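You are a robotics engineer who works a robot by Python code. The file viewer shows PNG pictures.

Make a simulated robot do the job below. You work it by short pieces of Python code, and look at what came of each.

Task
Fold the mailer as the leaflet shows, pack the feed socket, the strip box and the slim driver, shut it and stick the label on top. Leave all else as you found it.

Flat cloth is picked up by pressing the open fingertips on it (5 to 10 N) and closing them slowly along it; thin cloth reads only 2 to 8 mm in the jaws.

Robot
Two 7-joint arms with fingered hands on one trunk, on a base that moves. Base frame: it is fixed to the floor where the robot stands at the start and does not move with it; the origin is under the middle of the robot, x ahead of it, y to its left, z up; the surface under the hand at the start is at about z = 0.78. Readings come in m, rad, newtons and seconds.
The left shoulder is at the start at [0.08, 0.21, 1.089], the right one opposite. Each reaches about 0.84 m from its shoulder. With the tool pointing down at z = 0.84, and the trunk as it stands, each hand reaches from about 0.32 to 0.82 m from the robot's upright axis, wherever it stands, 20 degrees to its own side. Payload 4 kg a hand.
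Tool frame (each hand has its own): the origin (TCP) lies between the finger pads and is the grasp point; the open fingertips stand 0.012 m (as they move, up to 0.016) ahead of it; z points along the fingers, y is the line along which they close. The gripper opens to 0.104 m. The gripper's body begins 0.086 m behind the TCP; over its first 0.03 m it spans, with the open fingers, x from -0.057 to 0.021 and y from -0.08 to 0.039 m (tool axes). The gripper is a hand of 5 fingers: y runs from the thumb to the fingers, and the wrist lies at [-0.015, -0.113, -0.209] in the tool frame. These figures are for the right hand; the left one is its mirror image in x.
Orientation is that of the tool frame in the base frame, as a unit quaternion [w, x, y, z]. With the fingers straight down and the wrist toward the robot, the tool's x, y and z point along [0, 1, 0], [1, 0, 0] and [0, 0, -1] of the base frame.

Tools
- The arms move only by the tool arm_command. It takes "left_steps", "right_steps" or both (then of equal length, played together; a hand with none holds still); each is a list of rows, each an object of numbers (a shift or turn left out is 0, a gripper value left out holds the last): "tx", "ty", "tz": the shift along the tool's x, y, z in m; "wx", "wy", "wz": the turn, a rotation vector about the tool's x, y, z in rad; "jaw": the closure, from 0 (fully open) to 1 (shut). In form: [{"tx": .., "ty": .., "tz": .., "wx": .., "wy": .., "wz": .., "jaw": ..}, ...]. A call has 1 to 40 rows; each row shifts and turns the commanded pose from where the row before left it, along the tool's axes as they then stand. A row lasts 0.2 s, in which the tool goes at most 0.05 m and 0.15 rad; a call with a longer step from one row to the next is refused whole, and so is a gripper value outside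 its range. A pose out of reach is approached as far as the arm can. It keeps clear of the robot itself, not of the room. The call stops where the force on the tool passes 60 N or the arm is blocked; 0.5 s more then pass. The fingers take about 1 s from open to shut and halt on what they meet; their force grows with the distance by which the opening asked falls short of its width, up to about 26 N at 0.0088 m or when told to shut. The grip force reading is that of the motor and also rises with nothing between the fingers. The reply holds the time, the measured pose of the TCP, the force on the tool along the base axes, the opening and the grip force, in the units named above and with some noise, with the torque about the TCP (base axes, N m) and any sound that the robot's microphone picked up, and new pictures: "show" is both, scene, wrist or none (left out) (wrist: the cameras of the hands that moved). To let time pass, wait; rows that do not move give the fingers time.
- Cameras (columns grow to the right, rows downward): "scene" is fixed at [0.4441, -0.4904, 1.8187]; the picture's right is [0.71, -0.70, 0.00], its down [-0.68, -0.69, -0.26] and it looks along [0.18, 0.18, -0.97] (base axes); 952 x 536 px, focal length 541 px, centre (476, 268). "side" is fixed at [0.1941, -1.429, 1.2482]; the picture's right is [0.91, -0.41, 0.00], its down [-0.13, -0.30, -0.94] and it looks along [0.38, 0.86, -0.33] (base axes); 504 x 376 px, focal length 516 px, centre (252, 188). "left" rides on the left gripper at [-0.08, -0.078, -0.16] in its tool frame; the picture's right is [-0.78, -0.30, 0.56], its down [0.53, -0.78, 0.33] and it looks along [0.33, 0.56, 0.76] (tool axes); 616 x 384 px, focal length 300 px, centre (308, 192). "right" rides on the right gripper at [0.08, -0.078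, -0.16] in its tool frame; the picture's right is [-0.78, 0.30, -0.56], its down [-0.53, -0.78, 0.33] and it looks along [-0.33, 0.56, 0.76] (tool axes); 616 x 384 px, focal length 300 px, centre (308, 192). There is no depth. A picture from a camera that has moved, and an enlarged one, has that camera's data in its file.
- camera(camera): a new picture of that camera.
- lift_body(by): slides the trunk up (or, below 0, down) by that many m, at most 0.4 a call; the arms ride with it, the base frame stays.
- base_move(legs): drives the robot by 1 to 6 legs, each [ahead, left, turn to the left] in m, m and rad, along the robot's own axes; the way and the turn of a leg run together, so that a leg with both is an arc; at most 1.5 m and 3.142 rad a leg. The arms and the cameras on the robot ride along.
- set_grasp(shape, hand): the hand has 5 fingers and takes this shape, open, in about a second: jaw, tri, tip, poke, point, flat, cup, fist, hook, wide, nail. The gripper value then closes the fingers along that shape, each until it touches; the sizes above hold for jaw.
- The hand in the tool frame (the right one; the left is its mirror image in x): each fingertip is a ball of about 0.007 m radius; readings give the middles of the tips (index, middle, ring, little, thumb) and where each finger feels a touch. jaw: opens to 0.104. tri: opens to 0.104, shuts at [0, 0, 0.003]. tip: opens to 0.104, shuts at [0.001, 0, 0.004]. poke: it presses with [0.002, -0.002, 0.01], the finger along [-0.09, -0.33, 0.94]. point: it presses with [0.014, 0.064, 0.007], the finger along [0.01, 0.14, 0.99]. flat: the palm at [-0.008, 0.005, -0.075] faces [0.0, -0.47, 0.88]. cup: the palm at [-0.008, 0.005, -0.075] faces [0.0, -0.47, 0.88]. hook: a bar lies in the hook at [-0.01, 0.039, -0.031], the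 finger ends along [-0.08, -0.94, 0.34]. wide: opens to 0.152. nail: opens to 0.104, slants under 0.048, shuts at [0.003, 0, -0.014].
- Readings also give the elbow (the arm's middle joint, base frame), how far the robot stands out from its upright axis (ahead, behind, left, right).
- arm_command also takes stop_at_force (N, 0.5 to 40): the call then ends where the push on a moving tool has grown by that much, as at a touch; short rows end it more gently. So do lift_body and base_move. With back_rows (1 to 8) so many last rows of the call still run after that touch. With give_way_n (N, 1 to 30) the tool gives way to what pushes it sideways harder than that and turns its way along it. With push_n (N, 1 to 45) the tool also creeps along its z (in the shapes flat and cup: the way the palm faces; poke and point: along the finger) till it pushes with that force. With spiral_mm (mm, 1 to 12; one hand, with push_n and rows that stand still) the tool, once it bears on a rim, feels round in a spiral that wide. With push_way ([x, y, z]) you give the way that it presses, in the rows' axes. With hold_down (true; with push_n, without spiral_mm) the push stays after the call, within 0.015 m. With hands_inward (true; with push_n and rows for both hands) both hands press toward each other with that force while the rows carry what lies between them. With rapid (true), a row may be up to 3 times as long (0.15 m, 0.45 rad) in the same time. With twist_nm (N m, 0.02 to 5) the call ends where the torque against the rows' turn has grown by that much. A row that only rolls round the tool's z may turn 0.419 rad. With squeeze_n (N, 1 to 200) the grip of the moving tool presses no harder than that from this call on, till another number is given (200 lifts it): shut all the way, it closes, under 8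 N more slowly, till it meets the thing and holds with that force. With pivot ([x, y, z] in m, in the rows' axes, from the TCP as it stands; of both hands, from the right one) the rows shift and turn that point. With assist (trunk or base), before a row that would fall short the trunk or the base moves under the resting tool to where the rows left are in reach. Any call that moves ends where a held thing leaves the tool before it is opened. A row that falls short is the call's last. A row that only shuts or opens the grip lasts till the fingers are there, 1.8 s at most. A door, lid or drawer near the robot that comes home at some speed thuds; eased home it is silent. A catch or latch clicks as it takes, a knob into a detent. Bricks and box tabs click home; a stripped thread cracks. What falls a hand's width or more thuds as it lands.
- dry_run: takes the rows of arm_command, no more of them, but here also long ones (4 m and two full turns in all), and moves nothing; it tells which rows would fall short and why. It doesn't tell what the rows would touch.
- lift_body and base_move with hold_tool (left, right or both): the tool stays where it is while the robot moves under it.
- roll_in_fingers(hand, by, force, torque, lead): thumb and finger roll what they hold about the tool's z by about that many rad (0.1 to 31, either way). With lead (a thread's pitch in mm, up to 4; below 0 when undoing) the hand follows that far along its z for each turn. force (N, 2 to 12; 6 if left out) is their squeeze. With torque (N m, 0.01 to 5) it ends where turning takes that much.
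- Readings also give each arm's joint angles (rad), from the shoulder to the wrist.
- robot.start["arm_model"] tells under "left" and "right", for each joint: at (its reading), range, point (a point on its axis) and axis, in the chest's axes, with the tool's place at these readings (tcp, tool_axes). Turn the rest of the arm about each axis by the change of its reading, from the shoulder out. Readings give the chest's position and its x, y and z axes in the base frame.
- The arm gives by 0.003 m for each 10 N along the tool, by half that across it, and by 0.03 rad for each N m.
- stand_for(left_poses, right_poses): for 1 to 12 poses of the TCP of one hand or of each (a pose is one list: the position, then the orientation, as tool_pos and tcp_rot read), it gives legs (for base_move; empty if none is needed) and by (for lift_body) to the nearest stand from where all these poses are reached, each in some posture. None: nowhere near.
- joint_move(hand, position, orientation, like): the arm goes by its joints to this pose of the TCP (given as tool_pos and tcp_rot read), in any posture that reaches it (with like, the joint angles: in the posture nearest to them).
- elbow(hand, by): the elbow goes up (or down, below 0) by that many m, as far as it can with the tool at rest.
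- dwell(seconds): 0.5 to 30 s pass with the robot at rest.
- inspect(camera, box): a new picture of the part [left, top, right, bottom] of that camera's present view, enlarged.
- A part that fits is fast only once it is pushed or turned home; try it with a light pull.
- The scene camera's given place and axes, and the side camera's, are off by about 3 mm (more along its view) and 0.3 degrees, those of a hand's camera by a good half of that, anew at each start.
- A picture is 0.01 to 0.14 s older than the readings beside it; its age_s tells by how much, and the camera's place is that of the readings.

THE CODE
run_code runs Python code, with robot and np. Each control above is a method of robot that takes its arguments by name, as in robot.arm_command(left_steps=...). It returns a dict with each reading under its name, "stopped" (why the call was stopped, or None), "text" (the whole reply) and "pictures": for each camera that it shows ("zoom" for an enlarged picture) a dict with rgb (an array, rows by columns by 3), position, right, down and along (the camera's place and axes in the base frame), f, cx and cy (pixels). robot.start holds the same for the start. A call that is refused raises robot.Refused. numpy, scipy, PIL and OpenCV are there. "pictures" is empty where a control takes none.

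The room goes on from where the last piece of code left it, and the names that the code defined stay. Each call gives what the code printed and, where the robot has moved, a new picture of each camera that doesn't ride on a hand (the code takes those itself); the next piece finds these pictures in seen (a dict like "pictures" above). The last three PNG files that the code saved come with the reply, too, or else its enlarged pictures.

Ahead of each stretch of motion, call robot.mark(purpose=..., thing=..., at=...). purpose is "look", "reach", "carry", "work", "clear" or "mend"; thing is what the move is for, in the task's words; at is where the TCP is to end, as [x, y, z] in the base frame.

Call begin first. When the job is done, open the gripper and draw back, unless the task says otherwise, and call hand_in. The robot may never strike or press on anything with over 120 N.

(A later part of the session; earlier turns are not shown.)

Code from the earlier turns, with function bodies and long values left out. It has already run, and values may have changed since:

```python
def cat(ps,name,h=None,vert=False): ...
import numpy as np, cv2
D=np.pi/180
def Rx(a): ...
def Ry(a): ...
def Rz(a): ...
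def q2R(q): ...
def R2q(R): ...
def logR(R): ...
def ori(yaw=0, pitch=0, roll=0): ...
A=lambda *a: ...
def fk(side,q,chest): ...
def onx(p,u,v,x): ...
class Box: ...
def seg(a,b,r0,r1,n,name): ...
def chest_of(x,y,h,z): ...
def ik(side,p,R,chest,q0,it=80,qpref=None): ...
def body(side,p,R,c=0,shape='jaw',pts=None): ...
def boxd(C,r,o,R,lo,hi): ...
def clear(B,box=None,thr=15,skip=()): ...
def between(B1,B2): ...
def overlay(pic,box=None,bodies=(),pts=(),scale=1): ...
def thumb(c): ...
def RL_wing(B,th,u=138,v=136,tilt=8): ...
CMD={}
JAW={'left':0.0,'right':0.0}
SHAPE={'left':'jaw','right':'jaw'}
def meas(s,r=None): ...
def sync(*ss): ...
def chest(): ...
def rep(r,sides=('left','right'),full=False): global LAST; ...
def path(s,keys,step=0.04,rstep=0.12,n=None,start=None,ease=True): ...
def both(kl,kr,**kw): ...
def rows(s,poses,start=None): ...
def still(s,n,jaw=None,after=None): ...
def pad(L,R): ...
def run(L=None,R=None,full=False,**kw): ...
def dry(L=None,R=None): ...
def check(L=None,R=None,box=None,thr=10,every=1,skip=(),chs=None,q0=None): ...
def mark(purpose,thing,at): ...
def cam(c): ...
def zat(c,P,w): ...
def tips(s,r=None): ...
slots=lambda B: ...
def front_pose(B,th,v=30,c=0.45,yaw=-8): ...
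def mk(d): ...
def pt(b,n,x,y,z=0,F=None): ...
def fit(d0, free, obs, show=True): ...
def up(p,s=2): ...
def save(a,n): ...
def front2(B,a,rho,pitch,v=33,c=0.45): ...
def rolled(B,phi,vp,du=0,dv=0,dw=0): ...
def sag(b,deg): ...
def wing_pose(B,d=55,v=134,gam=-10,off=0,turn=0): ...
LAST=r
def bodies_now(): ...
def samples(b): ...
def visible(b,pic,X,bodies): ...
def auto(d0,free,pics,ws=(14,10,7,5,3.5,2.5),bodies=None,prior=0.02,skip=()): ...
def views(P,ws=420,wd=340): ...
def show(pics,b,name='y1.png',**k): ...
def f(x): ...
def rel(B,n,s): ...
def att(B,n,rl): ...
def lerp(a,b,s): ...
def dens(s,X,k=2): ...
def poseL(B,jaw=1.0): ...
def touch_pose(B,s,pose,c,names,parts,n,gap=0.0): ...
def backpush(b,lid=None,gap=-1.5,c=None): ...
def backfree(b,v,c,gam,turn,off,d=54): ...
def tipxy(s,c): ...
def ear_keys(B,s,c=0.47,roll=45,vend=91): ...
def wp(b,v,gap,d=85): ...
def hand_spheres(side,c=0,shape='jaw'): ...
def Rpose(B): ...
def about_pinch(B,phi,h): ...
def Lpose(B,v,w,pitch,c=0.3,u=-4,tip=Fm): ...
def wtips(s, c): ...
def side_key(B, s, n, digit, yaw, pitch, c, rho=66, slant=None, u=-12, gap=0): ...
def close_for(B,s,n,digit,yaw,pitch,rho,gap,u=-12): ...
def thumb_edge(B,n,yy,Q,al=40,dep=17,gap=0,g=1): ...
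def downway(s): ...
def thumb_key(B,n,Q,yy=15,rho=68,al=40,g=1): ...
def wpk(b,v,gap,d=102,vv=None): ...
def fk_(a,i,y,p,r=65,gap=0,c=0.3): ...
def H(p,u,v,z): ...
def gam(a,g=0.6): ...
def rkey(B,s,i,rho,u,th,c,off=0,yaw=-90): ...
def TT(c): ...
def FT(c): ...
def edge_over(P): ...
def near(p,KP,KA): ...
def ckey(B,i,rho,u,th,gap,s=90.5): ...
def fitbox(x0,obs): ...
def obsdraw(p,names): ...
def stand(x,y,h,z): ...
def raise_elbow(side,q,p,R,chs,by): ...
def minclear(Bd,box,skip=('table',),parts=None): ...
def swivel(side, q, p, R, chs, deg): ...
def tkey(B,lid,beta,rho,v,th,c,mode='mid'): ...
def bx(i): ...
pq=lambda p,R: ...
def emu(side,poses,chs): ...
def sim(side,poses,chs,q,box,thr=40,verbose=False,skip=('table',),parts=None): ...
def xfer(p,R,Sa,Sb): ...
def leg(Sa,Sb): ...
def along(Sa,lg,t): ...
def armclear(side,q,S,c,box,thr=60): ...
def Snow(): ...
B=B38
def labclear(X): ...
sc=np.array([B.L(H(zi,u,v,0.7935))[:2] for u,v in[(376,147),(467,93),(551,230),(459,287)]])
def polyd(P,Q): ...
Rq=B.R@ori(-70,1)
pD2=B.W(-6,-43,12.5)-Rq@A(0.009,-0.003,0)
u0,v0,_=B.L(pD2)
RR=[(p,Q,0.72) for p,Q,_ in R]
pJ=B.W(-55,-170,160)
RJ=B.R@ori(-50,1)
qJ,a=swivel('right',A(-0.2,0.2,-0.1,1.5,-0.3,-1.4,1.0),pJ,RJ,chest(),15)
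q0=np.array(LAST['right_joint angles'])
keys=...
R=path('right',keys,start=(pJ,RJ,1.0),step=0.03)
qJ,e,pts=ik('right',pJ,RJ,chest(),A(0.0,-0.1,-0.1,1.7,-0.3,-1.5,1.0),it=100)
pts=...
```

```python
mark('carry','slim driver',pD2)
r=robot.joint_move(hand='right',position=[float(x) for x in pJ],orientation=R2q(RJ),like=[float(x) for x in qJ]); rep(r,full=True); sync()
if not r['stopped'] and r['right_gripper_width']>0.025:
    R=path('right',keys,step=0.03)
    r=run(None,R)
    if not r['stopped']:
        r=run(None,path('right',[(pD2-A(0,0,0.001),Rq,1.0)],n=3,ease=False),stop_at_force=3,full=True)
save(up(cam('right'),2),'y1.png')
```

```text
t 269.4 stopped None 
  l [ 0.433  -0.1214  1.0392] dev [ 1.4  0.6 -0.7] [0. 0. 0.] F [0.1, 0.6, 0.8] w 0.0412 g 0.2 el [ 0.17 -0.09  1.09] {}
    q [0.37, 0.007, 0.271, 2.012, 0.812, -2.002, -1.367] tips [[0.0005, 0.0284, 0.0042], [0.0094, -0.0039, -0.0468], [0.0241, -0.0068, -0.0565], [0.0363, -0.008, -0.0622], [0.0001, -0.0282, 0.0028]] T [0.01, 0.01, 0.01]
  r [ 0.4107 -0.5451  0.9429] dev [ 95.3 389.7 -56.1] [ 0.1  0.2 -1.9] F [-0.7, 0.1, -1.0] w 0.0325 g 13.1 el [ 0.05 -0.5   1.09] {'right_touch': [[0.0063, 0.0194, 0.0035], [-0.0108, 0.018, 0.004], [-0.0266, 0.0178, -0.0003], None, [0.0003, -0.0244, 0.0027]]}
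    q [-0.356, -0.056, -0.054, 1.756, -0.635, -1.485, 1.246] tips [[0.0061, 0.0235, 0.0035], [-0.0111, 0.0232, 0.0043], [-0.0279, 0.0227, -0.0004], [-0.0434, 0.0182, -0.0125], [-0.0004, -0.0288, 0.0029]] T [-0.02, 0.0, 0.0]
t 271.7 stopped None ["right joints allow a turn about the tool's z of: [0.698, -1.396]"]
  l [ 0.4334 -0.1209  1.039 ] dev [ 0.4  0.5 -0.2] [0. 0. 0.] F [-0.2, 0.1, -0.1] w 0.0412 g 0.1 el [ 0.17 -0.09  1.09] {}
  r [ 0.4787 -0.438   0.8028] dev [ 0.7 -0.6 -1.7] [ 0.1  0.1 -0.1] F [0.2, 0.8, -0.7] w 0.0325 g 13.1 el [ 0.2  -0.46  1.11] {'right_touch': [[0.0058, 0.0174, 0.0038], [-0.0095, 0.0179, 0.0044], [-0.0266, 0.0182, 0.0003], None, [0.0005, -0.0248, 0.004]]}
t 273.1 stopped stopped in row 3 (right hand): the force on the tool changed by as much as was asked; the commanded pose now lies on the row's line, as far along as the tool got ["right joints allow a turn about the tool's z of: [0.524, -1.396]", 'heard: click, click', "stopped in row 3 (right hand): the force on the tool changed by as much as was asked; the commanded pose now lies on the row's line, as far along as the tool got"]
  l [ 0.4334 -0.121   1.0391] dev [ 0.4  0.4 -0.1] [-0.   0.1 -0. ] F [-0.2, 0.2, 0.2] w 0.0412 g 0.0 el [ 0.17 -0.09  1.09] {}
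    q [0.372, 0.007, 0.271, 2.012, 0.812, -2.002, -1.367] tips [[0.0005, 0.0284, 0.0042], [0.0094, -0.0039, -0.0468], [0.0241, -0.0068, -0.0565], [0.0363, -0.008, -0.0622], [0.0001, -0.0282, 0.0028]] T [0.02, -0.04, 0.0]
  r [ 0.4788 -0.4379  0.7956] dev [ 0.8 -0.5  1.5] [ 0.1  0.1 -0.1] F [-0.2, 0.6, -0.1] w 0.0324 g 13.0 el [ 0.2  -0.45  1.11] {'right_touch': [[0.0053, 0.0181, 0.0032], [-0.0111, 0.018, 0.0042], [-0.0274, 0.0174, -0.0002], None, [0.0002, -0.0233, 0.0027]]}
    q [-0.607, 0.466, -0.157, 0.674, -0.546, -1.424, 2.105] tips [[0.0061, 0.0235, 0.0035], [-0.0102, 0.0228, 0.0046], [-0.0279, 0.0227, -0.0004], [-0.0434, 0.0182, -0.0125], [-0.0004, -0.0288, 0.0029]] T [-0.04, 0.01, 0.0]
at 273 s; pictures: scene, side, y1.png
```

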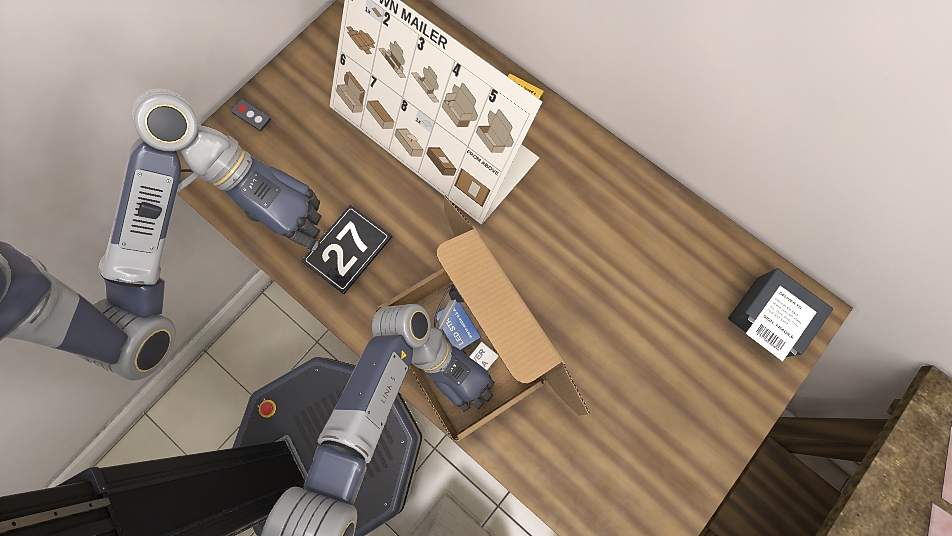

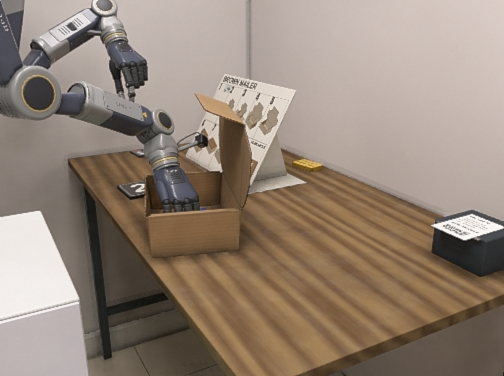

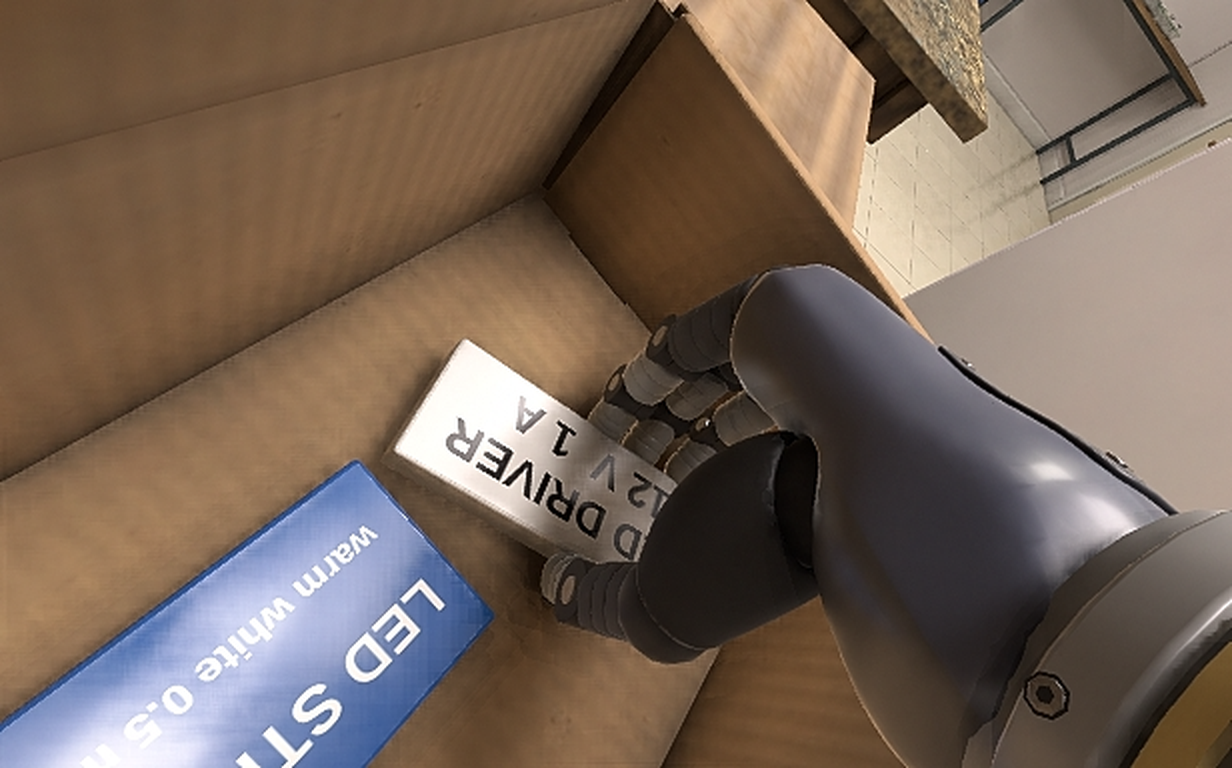

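```python
_hs2=hand_spheres
def hand_spheres(side,c=0,shape='jaw'):
    if SHAPE[side]!='tip': return _hs2(side,c,shape)
    tt=A(0,-0.06+0.052*c,0.003); tb=A(0,-0.033,-0.085)
    S=seg(tt,tt+(tb-tt)*0.25,0.008,0.010,4,'thumb')+seg(tt+(tb-tt)*0.25,tb,0.011,0.016,7,'thumb')
    tip=A(0.001,0.059-0.052*c,0.004); m=A(0.012,0.032,-0.07); pip=(tip+m)/2+A(0,0.014,-0.004)
    S+=seg(tip,pip,0.007,0.009,6,'fing')+seg(pip,m,0.009,0.011,4,'fing')
    for x,t in((-0.008,A(-0.009,-0.004,-0.05)),(-0.027,A(-0.025,-0.007,-0.058)),(-0.046,A(-0.037,-0.008,-0.064))):
        k=A(x,0.026,-0.03-(0.008 if x<-0.04 else 0)); S+=seg(A(x,0.032,-0.07),k,0.011,0.01,4,'curl')+seg(k,A(x,0.003,-0.032+(t[2]+0.05)),0.01,0.009,3,'curl')+[(*t,0.008,'curl')]
    for x in(0.008,-0.01,-0.027,-0.044): S+=seg(A(x,0.022,-0.08),A(x*0.6-0.006,-0.04,-0.112),0.013,0.021,5,'palm')
    S+=seg(A(-0.015,-0.062,-0.14),A(-0.015,-0.114,-0.209),0.038,0.046,4,'wrist')
    S+=seg(A(0.02,-0.085,-0.17),A(0.07,-0.085,-0.17),0.01,0.01,4,'cam')+[(0.084,-0.085,-0.17,0.024,'cam')]
    C=np.array([s[:3] for s in S])
    if side=='left': C[:,0]*=-1
    return C,np.array([s[3] for s in S]),[s[4] for s in S]
def wkey(B,side,lid,beta,x,y,sig,psi,gh,c,back=0):
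    g=1 if side=='left' else -1; n='L' if g>0 else 'R'
    b=B.w(lid=lid,**{'w'+n:beta}); Rf,o=b.frames()['w'+n]; P=o+Rf@A(x,-g*y,-1.25)/1000
    ty=A(1,0,0); tz=A(0,-g*np.cos(sig*D),-np.sin(sig*D)); R=B.R@Ry(-gh)@Rz(g*psi)@np.c_[np.cross(ty,tz),ty,tz]
    return (P-R[:,2]*back/1000,R,c)
SH0=dict(SHAPE); SHAPE['right']='tip'
sig=48
WK=[(-2.4,0,0,0),(-2.4,12,20,0),(-2.4,35,40,0),(-2.4,60,52,0),(-2.4,80,58,0),(-2.4,98,60,0),(12,98,60,8),(28,98,60,20),(45,98,60,33)]
qs={'left':np.array(LAST['left_joint angles']),'right':A(0.3,0.2,-0.3,1.6,0,-0.8,0)}
for lid,beta,psi,gh in WK:
    b=B.w(lid=lid,wL=beta,wR=beta); Bs=[]; print(lid,beta,psi,gh)
    for s in('left','right'):
        p,Q,j=wkey(B,s,lid,beta,57,110,sig,psi,gh,1.0); qs[s],e,pts=ik(s,p,Q,chest(),qs[s],it=120); Bd=body(s,p,Q,j,'jaw',pts); Bs.append(Bd)
        print('   ',s[0],round(e,3),qs[s].round(2),'wr',pts[5].round(2),'el',pts[3].round(2),{k:v for k,v in clear(Bd,b,15).items() if not(k.split('-')[0] in('thumb','fing') and k.split('-')[1][0]=='w')})
    print('    between',between(*Bs))
SHAPE.update(SH0)
```

```text
-2.4 0 0 0
    l 0.0 [ 0.14  0.33  0.2   1.27  0.79 -1.16 -0.23] wr [ 0.56 -0.07  1.13] el [ 0.27 -0.1   1.1 ] {'curl-wL': -5}
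    r 0.0 [ 0.47  0.4  -0.18  1.17  0.94 -1.15 -0.26] wr [ 0.42 -0.71  1.13] el [ 0.16 -0.56  1.11] {'curl-wR': -5}
    between (319, 'upper', 'upper')
-2.4 12 20 0
    l 0.0 [ 0.    0.11  0.19  1.52  0.57 -0.86  0.22] wr [ 0.5  -0.1   1.13] el [ 0.2  -0.09  1.09] {'curl-wL': -4}
    r 0.0 [ 0.42  0.17 -0.18  1.46  0.69 -0.91  0.12] wr [ 0.37 -0.65  1.13] el [ 0.11 -0.51  1.09] {'curl-wR': -4}
    between (319, 'upper', 'upper')
-2.4 35 40 0
    l 0.0 [-0.13 -0.06  0.07  1.69 -0.07 -0.69  1.07] wr [ 0.44 -0.16  1.13] el [ 0.15 -0.07  1.09] {'curl-wL': -4}
    r 0.0 [ 0.32 -0.03 -0.24  1.66  0.15 -0.7   0.78] wr [ 0.34 -0.57  1.13] el [ 0.06 -0.48  1.09] {'curl-wR': -4}
    between (260, 'cam', 'cam')
-2.4 60 52 0
    l 0.0 [-0.19 -0.1  -0.09  1.72 -0.55 -0.83  1.67] wr [ 0.4  -0.21  1.13] el [ 0.15 -0.06  1.09] {'curl-wL': -2}
    r 0.0 [ 0.26 -0.11 -0.37  1.73 -0.36 -0.73  1.39] wr [ 0.34 -0.51  1.13] el [ 0.04 -0.47  1.09] {'curl-wR': -2}
    between (184, 'cam', 'cam')
-2.4 80 58 0
    l 0.0 [-0.24 -0.07 -0.19  1.7  -0.72 -0.98  1.92] wr [ 0.39 -0.25  1.13] el [ 0.16 -0.06  1.09] {'curl-wL': 3}
    r 0.0 [ 0.23 -0.11 -0.49  1.72 -0.61 -0.84  1.7 ] wr [ 0.34 -0.48  1.13] el [ 0.04 -0.48  1.09] {'curl-wR': 3}
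    between (128, 'cam', 'cam')
-2.4 98 60 0
    l 0.0 [-0.28 -0.03 -0.24  1.67 -0.78 -1.07  2.02] wr [ 0.38 -0.27  1.13] el [ 0.17 -0.07  1.09] {'curl-wL': 9}
    r 0.0 [ 0.2  -0.08 -0.55  1.7  -0.7  -0.92  1.84] wr [ 0.34 -0.45  1.13] el [ 0.05 -0.48  1.09] {'curl-wR': 9}
    between (86, 'cam', 'cam')
12 98 60 8
    l 0.0 [-0.3  -0.17 -0.27  1.64 -1.06 -0.93  2.33] wr [ 0.34 -0.26  1.09] el [ 0.13 -0.04  1.1 ] {'curl-wL': 9}
    r 0.0 [ 0.23 -0.27 -0.53  1.68 -1.02 -0.66  2.1 ] wr [ 0.3  -0.44  1.09] el [-0.   -0.46  1.11] {'curl-wR': 9}
    between (86, 'cam', 'cam')
28 98 60 20
    l 0.0 [-0.34 -0.25 -0.3   1.46 -1.54 -0.89  2.88] wr [ 0.3  -0.25  1.02] el [ 0.11 -0.03  1.1 ] {'curl-wL': 9}
    r 0.0 [-0.28 -0.32 -0.19  1.5  -1.61 -0.69  2.9 ] wr [ 0.25 -0.43  1.02] el [-0.02 -0.5   1.11] {'curl-wR': 9}
    between (86, 'cam', 'cam')
45 98 60 33
    l 0.113 [-1.3  -0.2   0.29  1.12 -1.63 -1.27  3.  ] wr [ 0.27 -0.24  0.94] el [ 0.18 -0.01  1.1 ] {'curl-wL': 9, 'curl-sL': 13, 'curl-pL': 13}
    r 0.128 [-1.43 -0.31  0.4   1.17 -1.6  -1.22  3.  ] wr [ 0.23 -0.43  0.94] el [ 0.04 -0.59  1.11] {'curl-wR': 9, 'curl-sR': 13, 'curl-pR': 13}
    between (86, 'cam', 'cam')
at 273 s; pictures: none, as the robot has not moved
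```

```python
SHAPE['right']='tip'
def evalw(lid,beta,x,y,sig,psi,gh,q0):
    b=B.w(lid=lid,wL=beta,wR=beta); out=[]; Bs=[]
    for s in('left','right'):
        p,Q,j=wkey(B,s,lid,beta,x,y,sig,psi,gh,1.0); q,e,pts=ik(s,p,Q,chest(),q0[s],it=80); Bd=body(s,p,Q,j,'jaw',pts); Bs.append(Bd)
        out.append((round(e,3),q[4:].round(2).tolist()))
    C,rr,nn=Bd; keep=np.ones(len(C),bool); keep[[0,1,11,12]]=False
    c=clear((C[keep],rr[keep],[n for n,k in zip(nn,keep) if k]),b,14); c2=clear(Bd,b,14)
    c.update({k:v for k,v in c2.items() if k.split('-')[1][0]!='w'})
    return out,c,between(*Bs)[0]
q0={'left':A(-0.28,-0.03,-0.24,1.67,-0.78,-1.07,2.02),'right':A(0.2,-0.08,-0.55,1.7,-0.7,-0.92,1.84)}
for x,y in((62,108),(62,118)):
  for sig,psi,gh in((35,60,0),(35,50,0),(42,60,8),(28,55,0),(42,66,8)):
    print(x,y,sig,psi,gh,evalw(42,97,x,y,sig,psi,gh,q0))
for sig in(28,35,42): print(sig,evalw(-2.4,0,62,112,sig,0,0,{'left':A(0.14,0.33,0.2,1.27,0.79,-1.16,-0.23),'right':A(0.47,0.4,-0.18,1.17,0.94,-1.15,-0.26)}))
SHAPE.update(SH0)
```

```text
62 108 35 60 0 ([(np.float64(0.0), [-1.34, -0.76, 2.77]), (np.float64(0.0), [-1.56, -0.28, 2.62])], {'thumb-tuck': 0, 'palm-tuck': 14, 'thumb-wR': -9, 'curl-wR': 9, 'fing-wR': 9}, 121)
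62 108 35 50 0 ([(np.float64(0.0), [-1.34, -0.44, 2.63]), (np.float64(0.0), [-0.84, -0.09, 1.9])], {'thumb-tuck': 8, 'thumb-wR': -12, 'curl-wR': 13, 'fing-wR': 8}, 170)
62 108 42 60 8 ([(np.float64(0.0), [-1.42, -0.82, 2.81]), (np.float64(0.0), [-1.6, -0.48, 2.78])], {'thumb-tuck': 1, 'palm-tuck': 12, 'thumb-wR': -8, 'curl-wR': 8, 'fing-wR': 9}, 106)
62 108 28 55 0 ([(np.float64(0.023), [-1.58, -0.62, 3.0]), (np.float64(0.0), [-1.28, 0.32, 2.05])], {'thumb-tuck': 12, 'thumb-wR': -12, 'curl-wR': 12, 'fing-wR': 10}, 160)
62 108 42 66 8 ([(np.float64(0.0), [-1.36, -0.99, 2.86]), (np.float64(0.0), [-1.6, -0.6, 2.81])], {'thumb-tuck': 0, 'palm-tuck': 9, 'thumb-wR': -6, 'curl-wR': 6, 'fing-wR': 9}, 65)
62 118 35 60 0 ([(np.float64(0.0), [-1.33, -0.77, 2.75]), (np.float64(0.0), [-1.5, -0.3, 2.57])], {'thumb-tuck': -2, 'thumb-wR': -6, 'curl-wR': 12, 'fing-wR': 9}, 121)
62 118 35 50 0 ([(np.float64(0.0), [-1.32, -0.45, 2.6]), (np.float64(0.0), [-0.81, -0.1, 1.87])], {'thumb-tuck': 5, 'thumb-wR': -8, 'curl-wR': 14, 'fing-wR': 8}, 170)
62 118 42 60 8 ([(np.float64(0.0), [-1.41, -0.83, 2.79]), (np.float64(0.0), [-1.59, -0.47, 2.75])], {'thumb-tuck': -1, 'thumb-wR': -5, 'curl-wR': 11, 'fing-wR': 9}, 106)
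62 118 28 55 0 ([(np.float64(0.015), [-1.58, -0.62, 3.0]), (np.float64(0.0), [-1.27, 0.3, 2.07])], {'thumb-tuck': 8, 'thumb-wR': -8, 'curl-wR': 13, 'fing-wR': 10}, 161)
62 118 42 66 8 ([(np.float64(0.0), [-1.36, -1.0, 2.84]), (np.float64(0.0), [-1.6, -0.59, 2.78])], {'thumb-tuck': -3, 'palm-tuck': 13, 'thumb-wR': -4, 'curl-wR': 10, 'fing-wR': 9}, 65)
28 ([(np.float64(0.0), [1.12, -1.26, -0.39]), (np.float64(0.0), [1.28, -1.25, -0.43])], {'thumb-wR': 2, 'curl-wR': 5, 'fing-wR': 8}, 319)
35 ([(np.float64(0.0), [1.01, -1.22, -0.34]), (np.float64(0.0), [1.17, -1.21, -0.37])], {'thumb-wR': 2, 'curl-wR': 4, 'fing-wR': 8}, 319)
42 ([(np.float64(0.0), [0.9, -1.19, -0.29]), (np.float64(0.0), [1.05, -1.19, -0.32])], {'thumb-wR': 2, 'curl-wR': 2, 'fing-wR': 7}, 319)
at 273 s; pictures: none, as the robot has not moved
```

```python
def ikey(B,side,lid,beta,x,y,sig,psi,gh,c,gap=0):
    g=1 if side=='left' else -1; n='L' if g>0 else 'R'
    b=B.w(lid=lid,**{'w'+n:beta}); Rf,o=b.frames()['w'+n]; P=o+Rf@A(x,-g*y,-(2.5+5.5+gap))/1000
    R=wkey(B,side,lid,beta,x,y,sig,psi,gh,c)[1]
    return (P-R@A(0,0.059-0.052*c,0.004),R,c)
sig=35; l0=B.a['lid']
sync(); p0,R0c=CMD['right']
p1=p0+R0c@A(0,-0.002,-0.0005)
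outR=[(p0,R0c,0.66),(p1,R0c,0.66)]+path('right',[(p1+A(0,0,0.03),R0c,0.66),(B.W(u0-10,v0+3,66),B.R@ori(-61,1),0.66),(B.W(-34,v0,112),B.R@ori(-48,1),0.66),(B.W(-35,-120,150),B.R@ori(-30,3),0.66),(B.W(-5,-225,205),wkey(B,'right',l0,0,62,112,62,-8,0,0.6)[1],0.66)],start=(p1,R0c,0.66),step=0.04,rstep=0.14)
check(None,outR,B,thr=15)
SHAPE['right']='tip'
kl=[(B.W(45,262,258),wkey(B,'left',l0,0,62,112,50,-15,0,0.6)[1],0.6),wkey(B,'left',l0,2,62,112,sig,0,0,0.62,48),wkey(B,'left',l0,2,62,112,sig,0,0,0.62)]
kr=[(B.W(70,-250,238),wkey(B,'right',l0,0,62,112,45,0,0,0.6)[1],0.55),wkey(B,'right',l0,0,62,112,sig,0,0,0.62,42),wkey(B,'right',l0,0,62,112,sig,0,0,0.62)]
La=path('left',kl,step=0.035,rstep=0.13); Ra=path('right',kr,start=(outR[-1][0],outR[-1][1],0.0),n=len(La))
check(La,Ra,B,thr=15,q0={'left':np.array(LAST['left_joint angles']),'right':A(0.3,0.2,-0.3,1.6,0,-0.8,0)})
WK1=[(l0,12,20),(l0,35,35),(l0,58,42)]
WK2=[(l0,72,38,60,0.8),(l0,86,31,58,0.62),(l0,100,25,57,0.62)]
WK3=[(12,100,25,57,0.62),(26,100,25,57,0.62),(40,100,25,57,0.62),(53,100,25,57,0.62)]
qs={'left':A(0.14,0.33,0.2,1.27,0.79,-1.16,-0.23),'right':A(0.47,0.4,-0.18,1.17,0.94,-1.15,-0.26)}
for k in WK1+WK2+WK3:
    b=B.w(lid=k[0],wL=min(k[1],96),wR=min(k[1],96)); Bs=[]
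    for s in('left','right'):
        p,Q,j=wkey(B,s,k[0],k[1],62,112,sig,k[2],0,1.0) if len(k)==3 else ikey(B,s,k[0],k[1],k[3],112,sig,k[2],0,k[4])
        qs[s],e,pts=ik(s,p,Q,chest(),qs[s],it=80); Bd=body(s,p,Q,j,'jaw',pts); Bs.append(Bd)
    print(k,round(e,3),qs['left'][4:].round(2),qs['right'][4:].round(2),clear(Bd,b,16),between(*Bs)[0])
SHAPE['right']='wide'
```

```text
n 16 hands (108, 'fing', 'wrist', 3) q {'l': [0.37, 0.01, 0.27, 2.01, 0.81, -2.0, -1.36], 'r': [0.1, 0.19, 0.48, 1.58, 0.66, -1.51, -0.53]}
{'r thumb-table': '5@0[0-1]', 'r fing-table': '5@0[0-1]', 'r thumb-base': '2@0[0-1]', 'r fing-base': '3@0[0-1]', 'r fing-iR': '13@0[0-2]'}
n 15 hands (319, 'upper', 'upper', 0) q {'l': [0.18, 0.36, 0.28, 1.12, 1.0, -1.23, -0.34], 'r': [0.46, 0.45, -0.07, 0.99, 1.14, -1.23, -0.38]}
{'r curl-wR': '4@14[13-14]', 'l curl-wL': '4@14[14-14]'}
(-2.4, 12, 20) 0.0 [ 0.95 -0.84 -0.02] [ 1.03 -0.91 -0.09] {'thumb-wR': -2, 'curl-wR': 4, 'fing-wR': -1} 319
(-2.4, 35, 35) 0.0 [ 0.59 -0.49  0.52] [ 0.79 -0.62  0.24] {'thumb-wR': -1, 'curl-wR': 4, 'fing-wR': -1} 304
(-2.4, 58, 42) 0.0 [ 0.05 -0.39  1.09] [ 0.49 -0.47  0.57] {'thumb-wR': -2, 'curl-wR': 6, 'fing-wR': -3} 281
(-2.4, 72, 38, 60, 0.8) 0.0 [ 0.17 -0.39  0.97] [ 0.6  -0.51  0.43] {'thumb-wR': 12, 'curl-wR': 13, 'fing-wR': -2} 237
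(-2.4, 86, 31, 58, 0.62) 0.0 [ 0.43 -0.42  0.71] [ 0.77 -0.6   0.24] {'fing-wR': -2} 197
(-2.4, 100, 25, 57, 0.62) 0.0 [ 0.64 -0.48  0.49] [ 0.87 -0.69  0.12] {'fing-wR': -6} 179
(12, 100, 25, 57, 0.62) 0.0 [ 0.7  -0.39  0.45] [ 0.96 -0.66 -0.  ] {'fing-wR': -6} 179
(26, 100, 25, 57, 0.62) 0.0 [ 0.8  -0.29  0.38] [ 1.08 -0.63 -0.15] {'fing-wR': -6} 179
(40, 100, 25, 57, 0.62) 0.0 [ 0.95 -0.15  0.28] [ 1.23 -0.6  -0.32] {'fing-wR': -6} 179
(53, 100, 25, 57, 0.62) 0.0 [1.1  0.02 0.25] [ 1.36 -0.59 -0.49] {'thumb-tuck': 7, 'fing-wR': -6} 179
at 273 s; pictures: none, as the robot has not moved
```

```python
mark('clear','slim driver',outR[7][0]); r=run(None,outR[:8])
mark('reach','mailer: lid wings',kr[-1][0])
if not r['stopped']: r=run(None,outR[8:])
if not r['stopped']:
    r=robot.set_grasp(shape='tip',hand='right'); SHAPE['right']='tip'; JAW['right']=0.0; rep(r)
    pics=views(B.W(0,0,100),420,300)
    B39=auto(B.d,['x','y','yaw','front','back','lid','tuck','wL','wR'],pics,ws=(7,5,3.5,2.5)); B=B39; l0=B.a['lid']
    cat([zat('scene',B.W(0,0,40),260)],'y2.png')
    kl=[(B.W(45,262,258),wkey(B,'left',l0,0,62,112,50,-15,0,0.6)[1],0.6),wkey(B,'left',l0,B.a['wL'],62,112,sig,0,0,0.62,48),wkey(B,'left',l0,B.a['wL'],62,112,sig,0,0,0.62)]
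    kr=[(B.W(70,-250,238),wkey(B,'right',l0,0,62,112,45,0,0,0.6)[1],0.55),wkey(B,'right',l0,B.a['wR'],62,112,sig,0,0,0.62,42),wkey(B,'right',l0,B.a['wR'],62,112,sig,0,0,0.62)]
    La,Ra=both(kl,kr,step=0.033,rstep=0.13)
    check(La,Ra,B,thr=15); dry(La,Ra)
```

```text
t 276.2 stopped None ["right joints allow a turn about the tool's z of: [2.443, -4.538]"]
  l [ 0.4335 -0.1213  1.039 ] dev [ 0.1 -0.3 -0.1] [0. 0. 0.] F [0.5, -1.2, -0.2] w 0.0412 g 0.0 el [ 0.17 -0.09  1.09] {}
  r [ 0.4445 -0.4703  0.9198] dev [-1.   0.1 -0.1] [ 0.  -0.1 -0.1] F [-0.5, -0.4, 0.1] w 0.0516 g 0.2 el [ 0.08 -0.5   1.09] {}
t 278.2 stopped None ["right joints allow a turn about the tool's z of: [1.92, -2.618]"]
  l [ 0.4321 -0.1216  1.0386] dev [-1.3 -0.6 -0.5] [ 0.  -0.1  0. ] F [1.2, 0.0, 0.1] w 0.0412 g 0.1 el [ 0.17 -0.09  1.09] {}
  r [ 0.4459 -0.6125  0.9868] dev [-1.3 -1.5 -0.7] [ 0.  -0.   0.2] F [-0.1, 0.9, -0.9] w 0.052 g 0.1 el [ 0.13 -0.49  1.09] {}
t 279.1 stopped None 
  l [ 0.4319 -0.1213  1.0386] dev [-1.5 -0.3 -0.5] [ 0.  -0.1  0. ] F [0.5, -0.9, -0.1] w 0.0412 g 0.0 el [ 0.17 -0.09  1.09] {}
  r [ 0.4463 -0.6119  0.9878] dev [-0.9 -0.9  0.3] [ 0.1 -0.1  0.2] F [0.6, 0.0, -0.2] w 0.0921 g 0.1 el [ 0.13 -0.49  1.09] {}
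{'x': 0.5011, 'y': -0.3925, 'yaw': -12.6, 'front': 88.3, 'back': 84.9, 'eBL': 91.3, 'eFL': 94.0, 'eBR': 91.5, 'eFR': 88.4, 'sL': 90.8, 'z': 0, 'rol': 0, 'pitch': 0, 'iL': 180.2, 'wL': 4.3, 'sR': 90.5, 'iR': 180.5, 'lid': 0.4, 'tuck': 74.0, 'wR': 1.9} inl 0.89 n 750
n 15 hands (312, 'upper', 'upper', 0) q {'l': [0.18, 0.35, 0.28, 1.13, 1.01, -1.23, -0.34], 'r': [0.11, 0.49, 0.55, 0.98, 0.86, -1.36, -0.47]}
{'r curl-wR': '4@14[13-14]', 'l curl-wL': '4@14[14-14]'}
DRY every row is in reach
left fingertips at the last pose, as now bent (base frame): [[0.665, -0.244, 0.979], [0.644, -0.191, 1.001], [0.644, -0.175, 0.994], [0.646, -0.163, 0.987], [0.61, -0.231, 0.979]]
right fingertips at the last pose, as now bent (base frame): [[0.619, -0.606, 0.981], [0.547, -0.636, 1.002], [0.541, -0.649, 0.992], [0.537, -0.66, 0.987], [0.504, -0.58, 0.981]]
at 279 s; pictures: scene, side, y2.png
```

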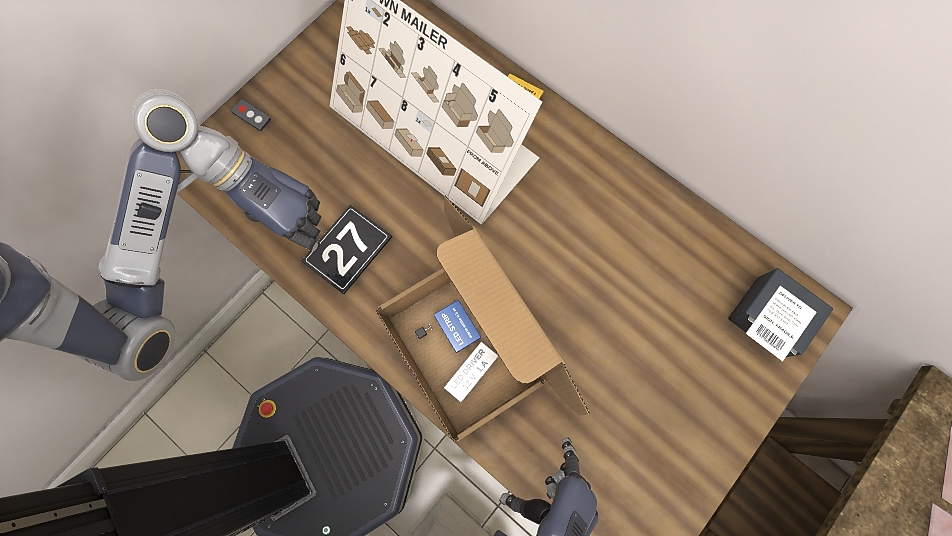

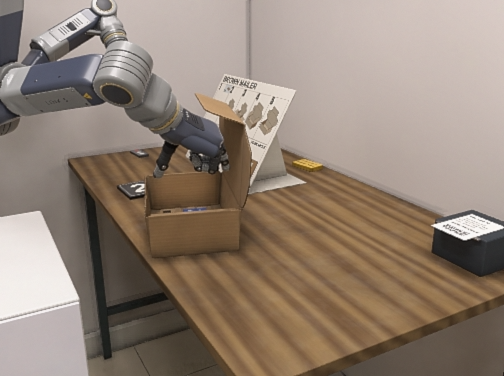

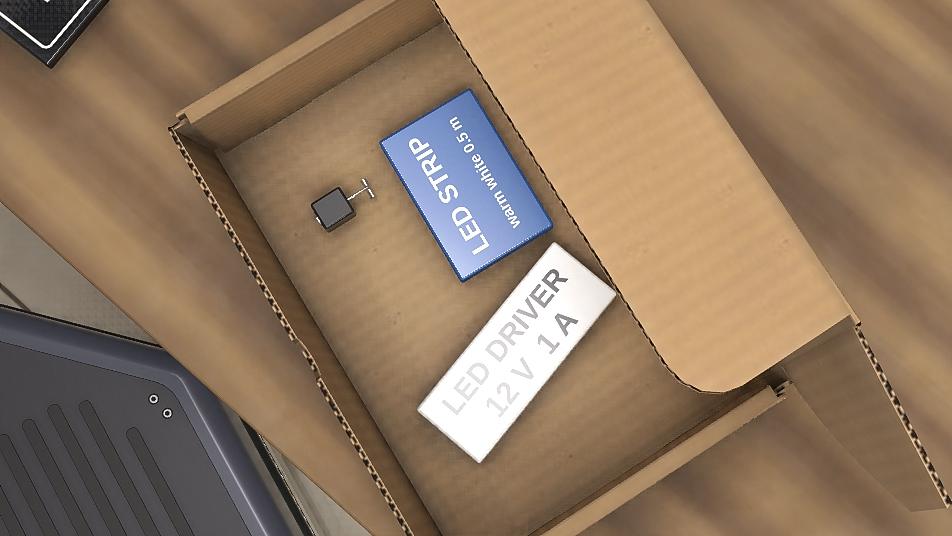

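```python
mark('reach','mailer: lid wings',kr[-1][0])
r=run(La,Ra,full=True)
pics=views(B.W(60,0,160),480,330)
B40=auto(B.d,['x','y','yaw','back','lid','wL','wR'],pics,ws=(7,5,3.5,2.5)); show(pics,B40)
for s,n in(('left','wL'),('right','wR')):
    Rf,o=B40.frames()[n]; print(s,((meas(s)[0]-o)@Rf*1000).round(1))
```

```text
t 283.1 stopped None ["left joints allow a turn about the tool's z of: [1.047, -2.443]", "right joints allow a turn about the tool's z of: [2.269, -0.698]"]
  l [ 0.6387 -0.2336  0.9821] dev [-0.7  1.4  0. ] [ 0.1 -0.   0.2] F [0.1, -0.1, 0.1] w 0.039 g 0.1 el [ 0.27 -0.1   1.1 ] {}
    q [0.087, 0.344, 0.424, 1.154, 0.962, -1.26, -0.354] tips [[0.0005, 0.0267, 0.0034], [0.0094, -0.0039, -0.0468], [0.0241, -0.0068, -0.0565], [0.0363, -0.008, -0.0622], [0.0001, -0.0282, 0.0028]] T [-0.06, 0.03, 0.0]
  r [ 0.5599 -0.5953  0.9822] dev [-1.8 -0.7  0.4] [ 0.1 -0.1 -0.3] F [-0.1, 0.4, 0.6] w 0.0373 g 0.0 el [ 0.21 -0.52  1.11] {}
    q [0.091, 0.476, 0.578, 1.014, 0.857, -1.379, -0.466] tips [[0.0003, 0.0271, 0.0046], [-0.0083, -0.0042, -0.047], [-0.0253, -0.007, -0.0551], [-0.0358, -0.0077, -0.0621], [0.0004, -0.028, 0.0037]] T [0.0, 0.01, 0.03]
{'x': 0.5023, 'y': -0.3924, 'yaw': -12.3, 'front': 88.3, 'back': 89.8, 'eBL': 91.3, 'eFL': 94.0, 'eBR': 91.5, 'eFR': 88.4, 'sL': 90.8, 'z': 0, 'rol': 0, 'pitch': 0, 'iL': 180.2, 'wL': -0.7, 'sR': 90.5, 'iR': 180.5, 'lid': -6.1, 'tuck': 74.0, 'wR': -1.0} inl 0.87 n 588
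left [  62.2 -112.3    0.9]
right [ 64.  112.4   1.3]
at 283 s; pictures: scene, side, y1.png
```

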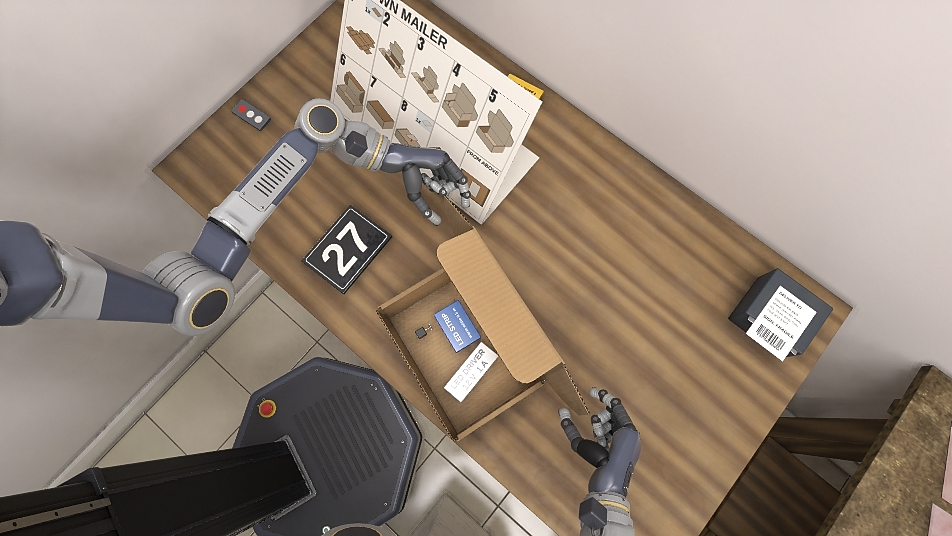

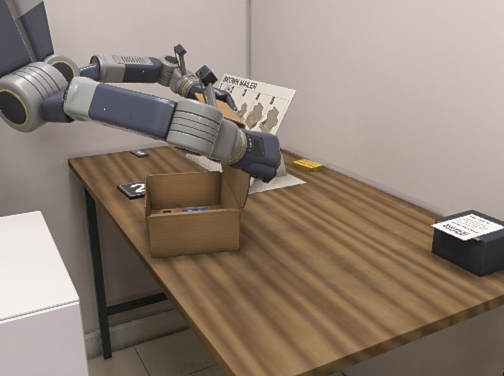

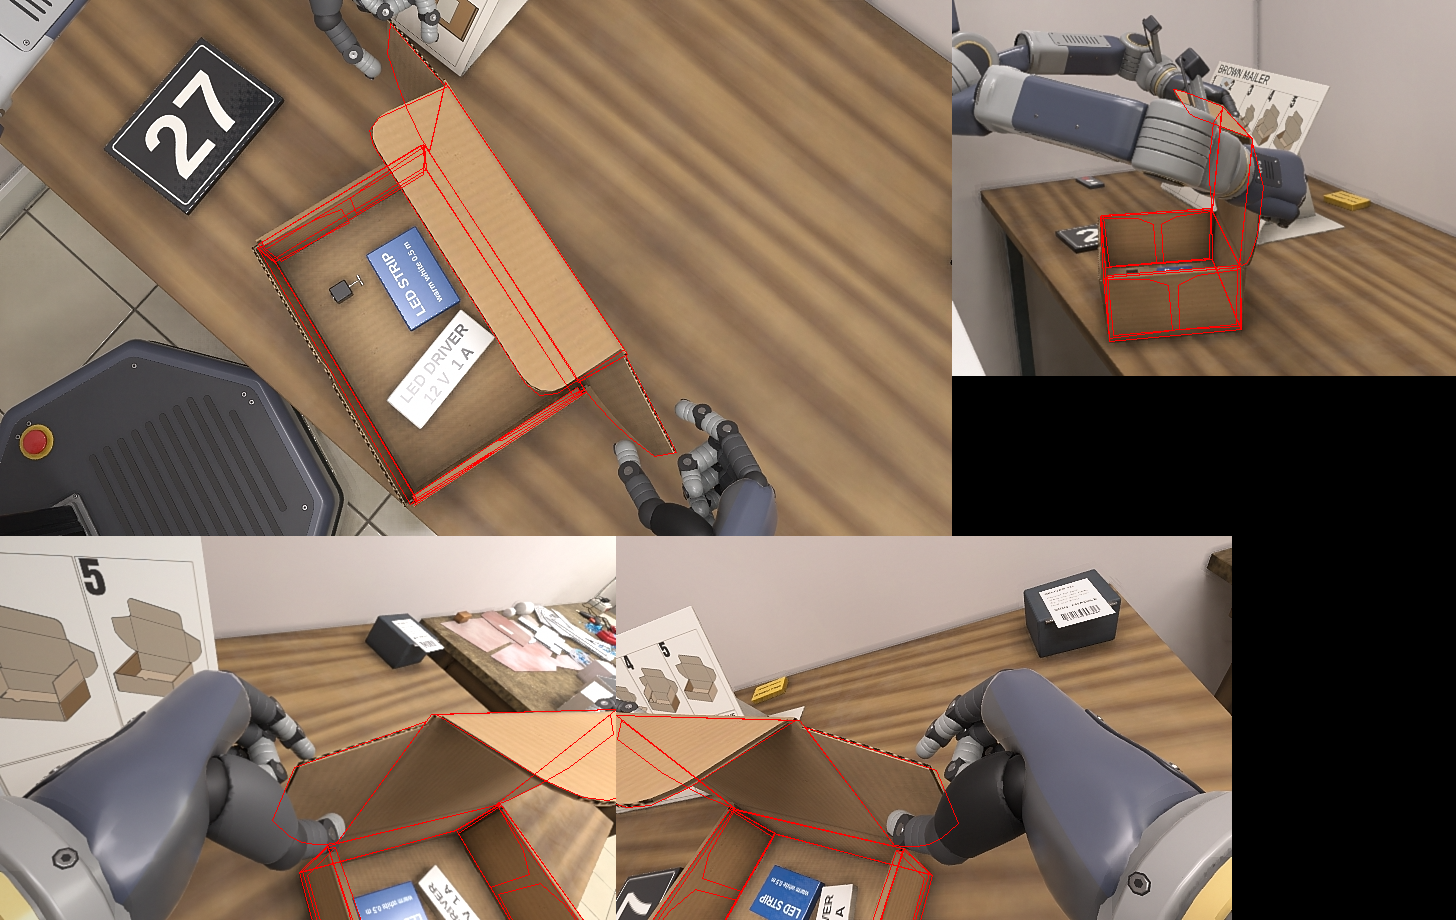

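```python
import inspect as _i, os
fs=sorted(f for f in os.listdir('/workdir/runs/start0') if f.endswith('.py'))
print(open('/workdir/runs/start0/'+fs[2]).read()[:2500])
pics=views(A(0.56,-0.41,0.92),420,300); show(pics,B,'y1.png')
cat([pics[0]['rgb'],pics[1]['rgb']],'y2.png') if False else None
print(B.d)
```

```text
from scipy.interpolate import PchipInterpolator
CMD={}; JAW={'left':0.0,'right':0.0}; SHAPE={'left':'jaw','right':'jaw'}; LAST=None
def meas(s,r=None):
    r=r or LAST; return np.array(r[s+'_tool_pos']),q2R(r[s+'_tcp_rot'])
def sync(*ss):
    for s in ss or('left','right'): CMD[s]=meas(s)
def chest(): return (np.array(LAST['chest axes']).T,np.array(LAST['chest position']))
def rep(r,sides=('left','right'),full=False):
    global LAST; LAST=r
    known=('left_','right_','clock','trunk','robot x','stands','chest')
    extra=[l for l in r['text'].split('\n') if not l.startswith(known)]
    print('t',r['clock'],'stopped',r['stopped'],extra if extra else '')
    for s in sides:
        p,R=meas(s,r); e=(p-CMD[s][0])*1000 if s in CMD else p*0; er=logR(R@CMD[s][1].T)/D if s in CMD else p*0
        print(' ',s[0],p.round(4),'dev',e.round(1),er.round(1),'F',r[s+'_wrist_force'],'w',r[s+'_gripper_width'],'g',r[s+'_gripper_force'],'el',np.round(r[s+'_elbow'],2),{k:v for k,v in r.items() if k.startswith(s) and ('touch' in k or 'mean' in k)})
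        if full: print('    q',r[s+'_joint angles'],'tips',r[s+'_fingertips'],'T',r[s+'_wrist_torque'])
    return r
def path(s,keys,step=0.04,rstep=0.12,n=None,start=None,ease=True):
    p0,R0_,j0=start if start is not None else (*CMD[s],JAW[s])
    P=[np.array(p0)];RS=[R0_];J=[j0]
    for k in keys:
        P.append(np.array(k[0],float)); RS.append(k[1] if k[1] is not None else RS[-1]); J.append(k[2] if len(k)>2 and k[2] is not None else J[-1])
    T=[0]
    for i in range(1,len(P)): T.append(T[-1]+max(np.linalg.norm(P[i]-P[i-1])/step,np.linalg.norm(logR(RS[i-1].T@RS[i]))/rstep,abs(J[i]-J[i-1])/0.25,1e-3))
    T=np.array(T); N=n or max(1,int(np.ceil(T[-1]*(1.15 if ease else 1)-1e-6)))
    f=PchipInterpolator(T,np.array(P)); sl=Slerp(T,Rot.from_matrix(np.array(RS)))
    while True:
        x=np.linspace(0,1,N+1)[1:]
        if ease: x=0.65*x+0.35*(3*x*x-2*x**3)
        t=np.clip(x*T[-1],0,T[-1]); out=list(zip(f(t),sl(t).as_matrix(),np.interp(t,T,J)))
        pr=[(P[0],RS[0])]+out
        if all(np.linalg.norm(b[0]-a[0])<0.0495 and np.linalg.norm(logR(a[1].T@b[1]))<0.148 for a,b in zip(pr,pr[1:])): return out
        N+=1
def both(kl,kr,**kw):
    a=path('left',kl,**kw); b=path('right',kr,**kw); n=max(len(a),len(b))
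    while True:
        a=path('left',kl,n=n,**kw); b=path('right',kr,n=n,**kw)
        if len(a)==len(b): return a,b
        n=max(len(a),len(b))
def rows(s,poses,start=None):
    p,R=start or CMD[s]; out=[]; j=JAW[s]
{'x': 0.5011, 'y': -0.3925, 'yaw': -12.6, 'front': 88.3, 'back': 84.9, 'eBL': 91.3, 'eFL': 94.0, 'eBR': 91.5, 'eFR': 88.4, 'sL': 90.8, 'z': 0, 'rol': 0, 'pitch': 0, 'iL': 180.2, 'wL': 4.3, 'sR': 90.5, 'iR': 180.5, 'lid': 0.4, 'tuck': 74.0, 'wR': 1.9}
at 283 s; pictures: y1.png
```

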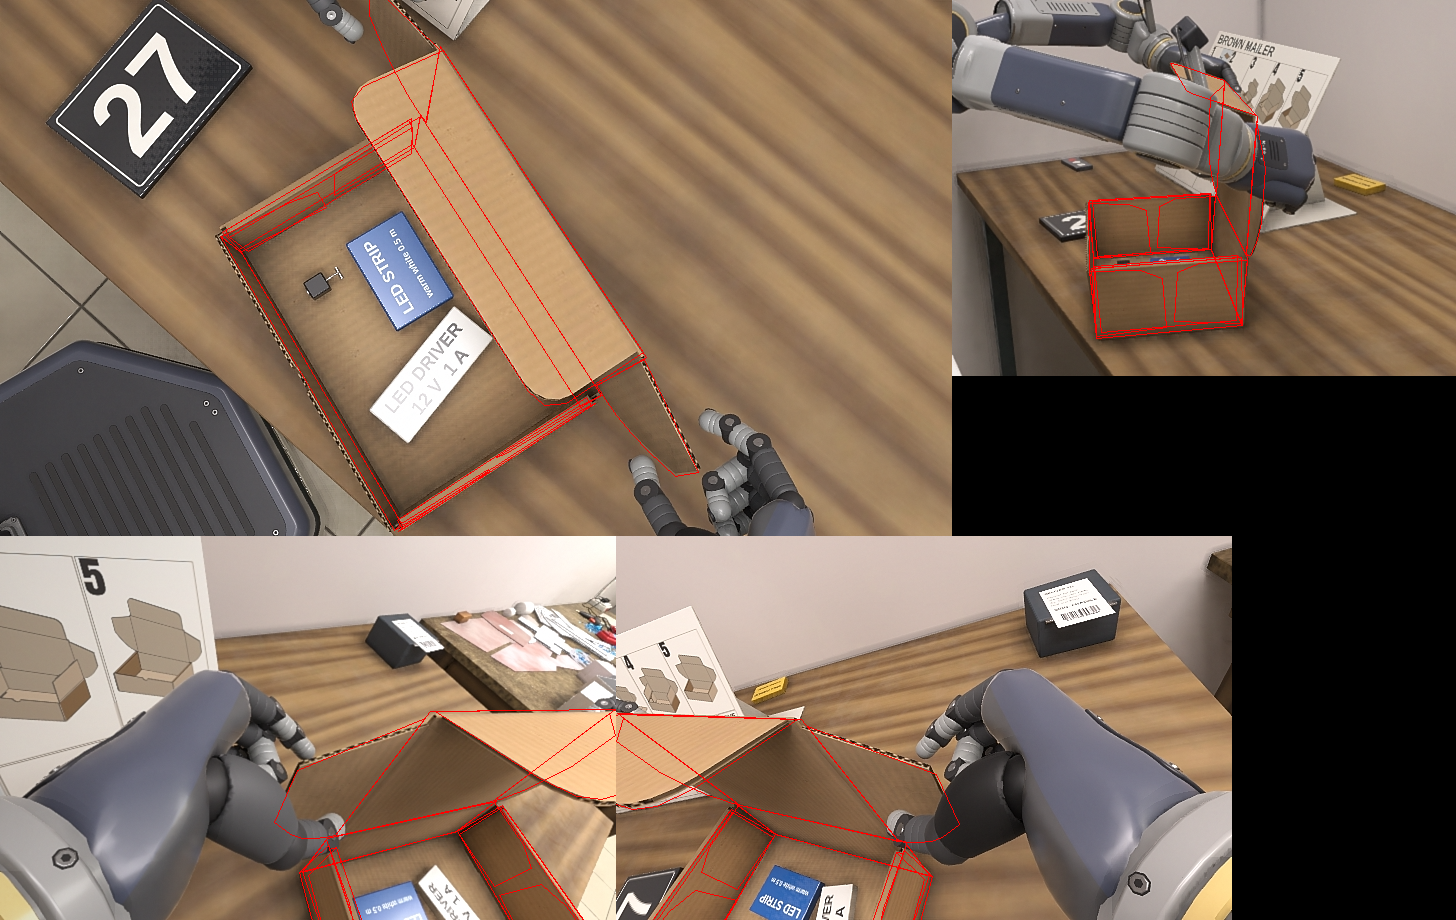

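```python
bs=np.array([0,12,35,58]); ps=np.array([0,20,35,42])
def WKs(s,b): return wkey(B,s,l0,b,62,112,sig,float(np.interp(b,bs,ps)),0,1.0)
print([ (s,((WKs(s,0)[0]-CMD[s][0])*1000).round(1),(logR(WKs(s,0)[1]@CMD[s][1].T)/D).round(1)) for s in('left','right')])
bb=[4,12,23,35,46,58]
st={s:(*CMD[s],1.0) for s in('left','right')}
Lp=path('left',[WKs('left',b) for b in bb],step=0.012,rstep=0.09,start=st['left'])
Rp=path('right',[WKs('right',b) for b in bb],step=0.012,rstep=0.09,start=st['right'],n=len(Lp))
print(len(Lp),len(Rp))
check(Lp,Rp,None,15)
dry(Lp,Rp)
```

```text
[('left', array([ 4.5, -0.9, -0.4]), array([-0.,  0.,  0.])), ('right', array([ 2. , -0.4, -0.2]), array([ 0., -0.,  0.]))]
11 11
n 11 hands (281, 'thumb', 'thumb', 10) q {'l': [-0.08, -0.21, 0.01, 1.69, 0.01, -0.39, 1.16], 'r': [-0.32, -0.18, 0.34, 1.66, 0.37, -0.41, 0.82]}
{}
DRY every row is in reach
left fingertips at the last pose, as now bent (base frame): [[0.61, -0.241, 0.983], [0.56, -0.215, 1.005], [0.55, -0.203, 0.997], [0.543, -0.193, 0.991], [0.562, -0.267, 0.983]]
right fingertips at the last pose, as now bent (base frame): [[0.536, -0.576, 0.984], [0.479, -0.578, 1.006], [0.465, -0.585, 0.997], [0.454, -0.591, 0.992], [0.503, -0.532, 0.985]]
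at 283 s; pictures: scene, side
```

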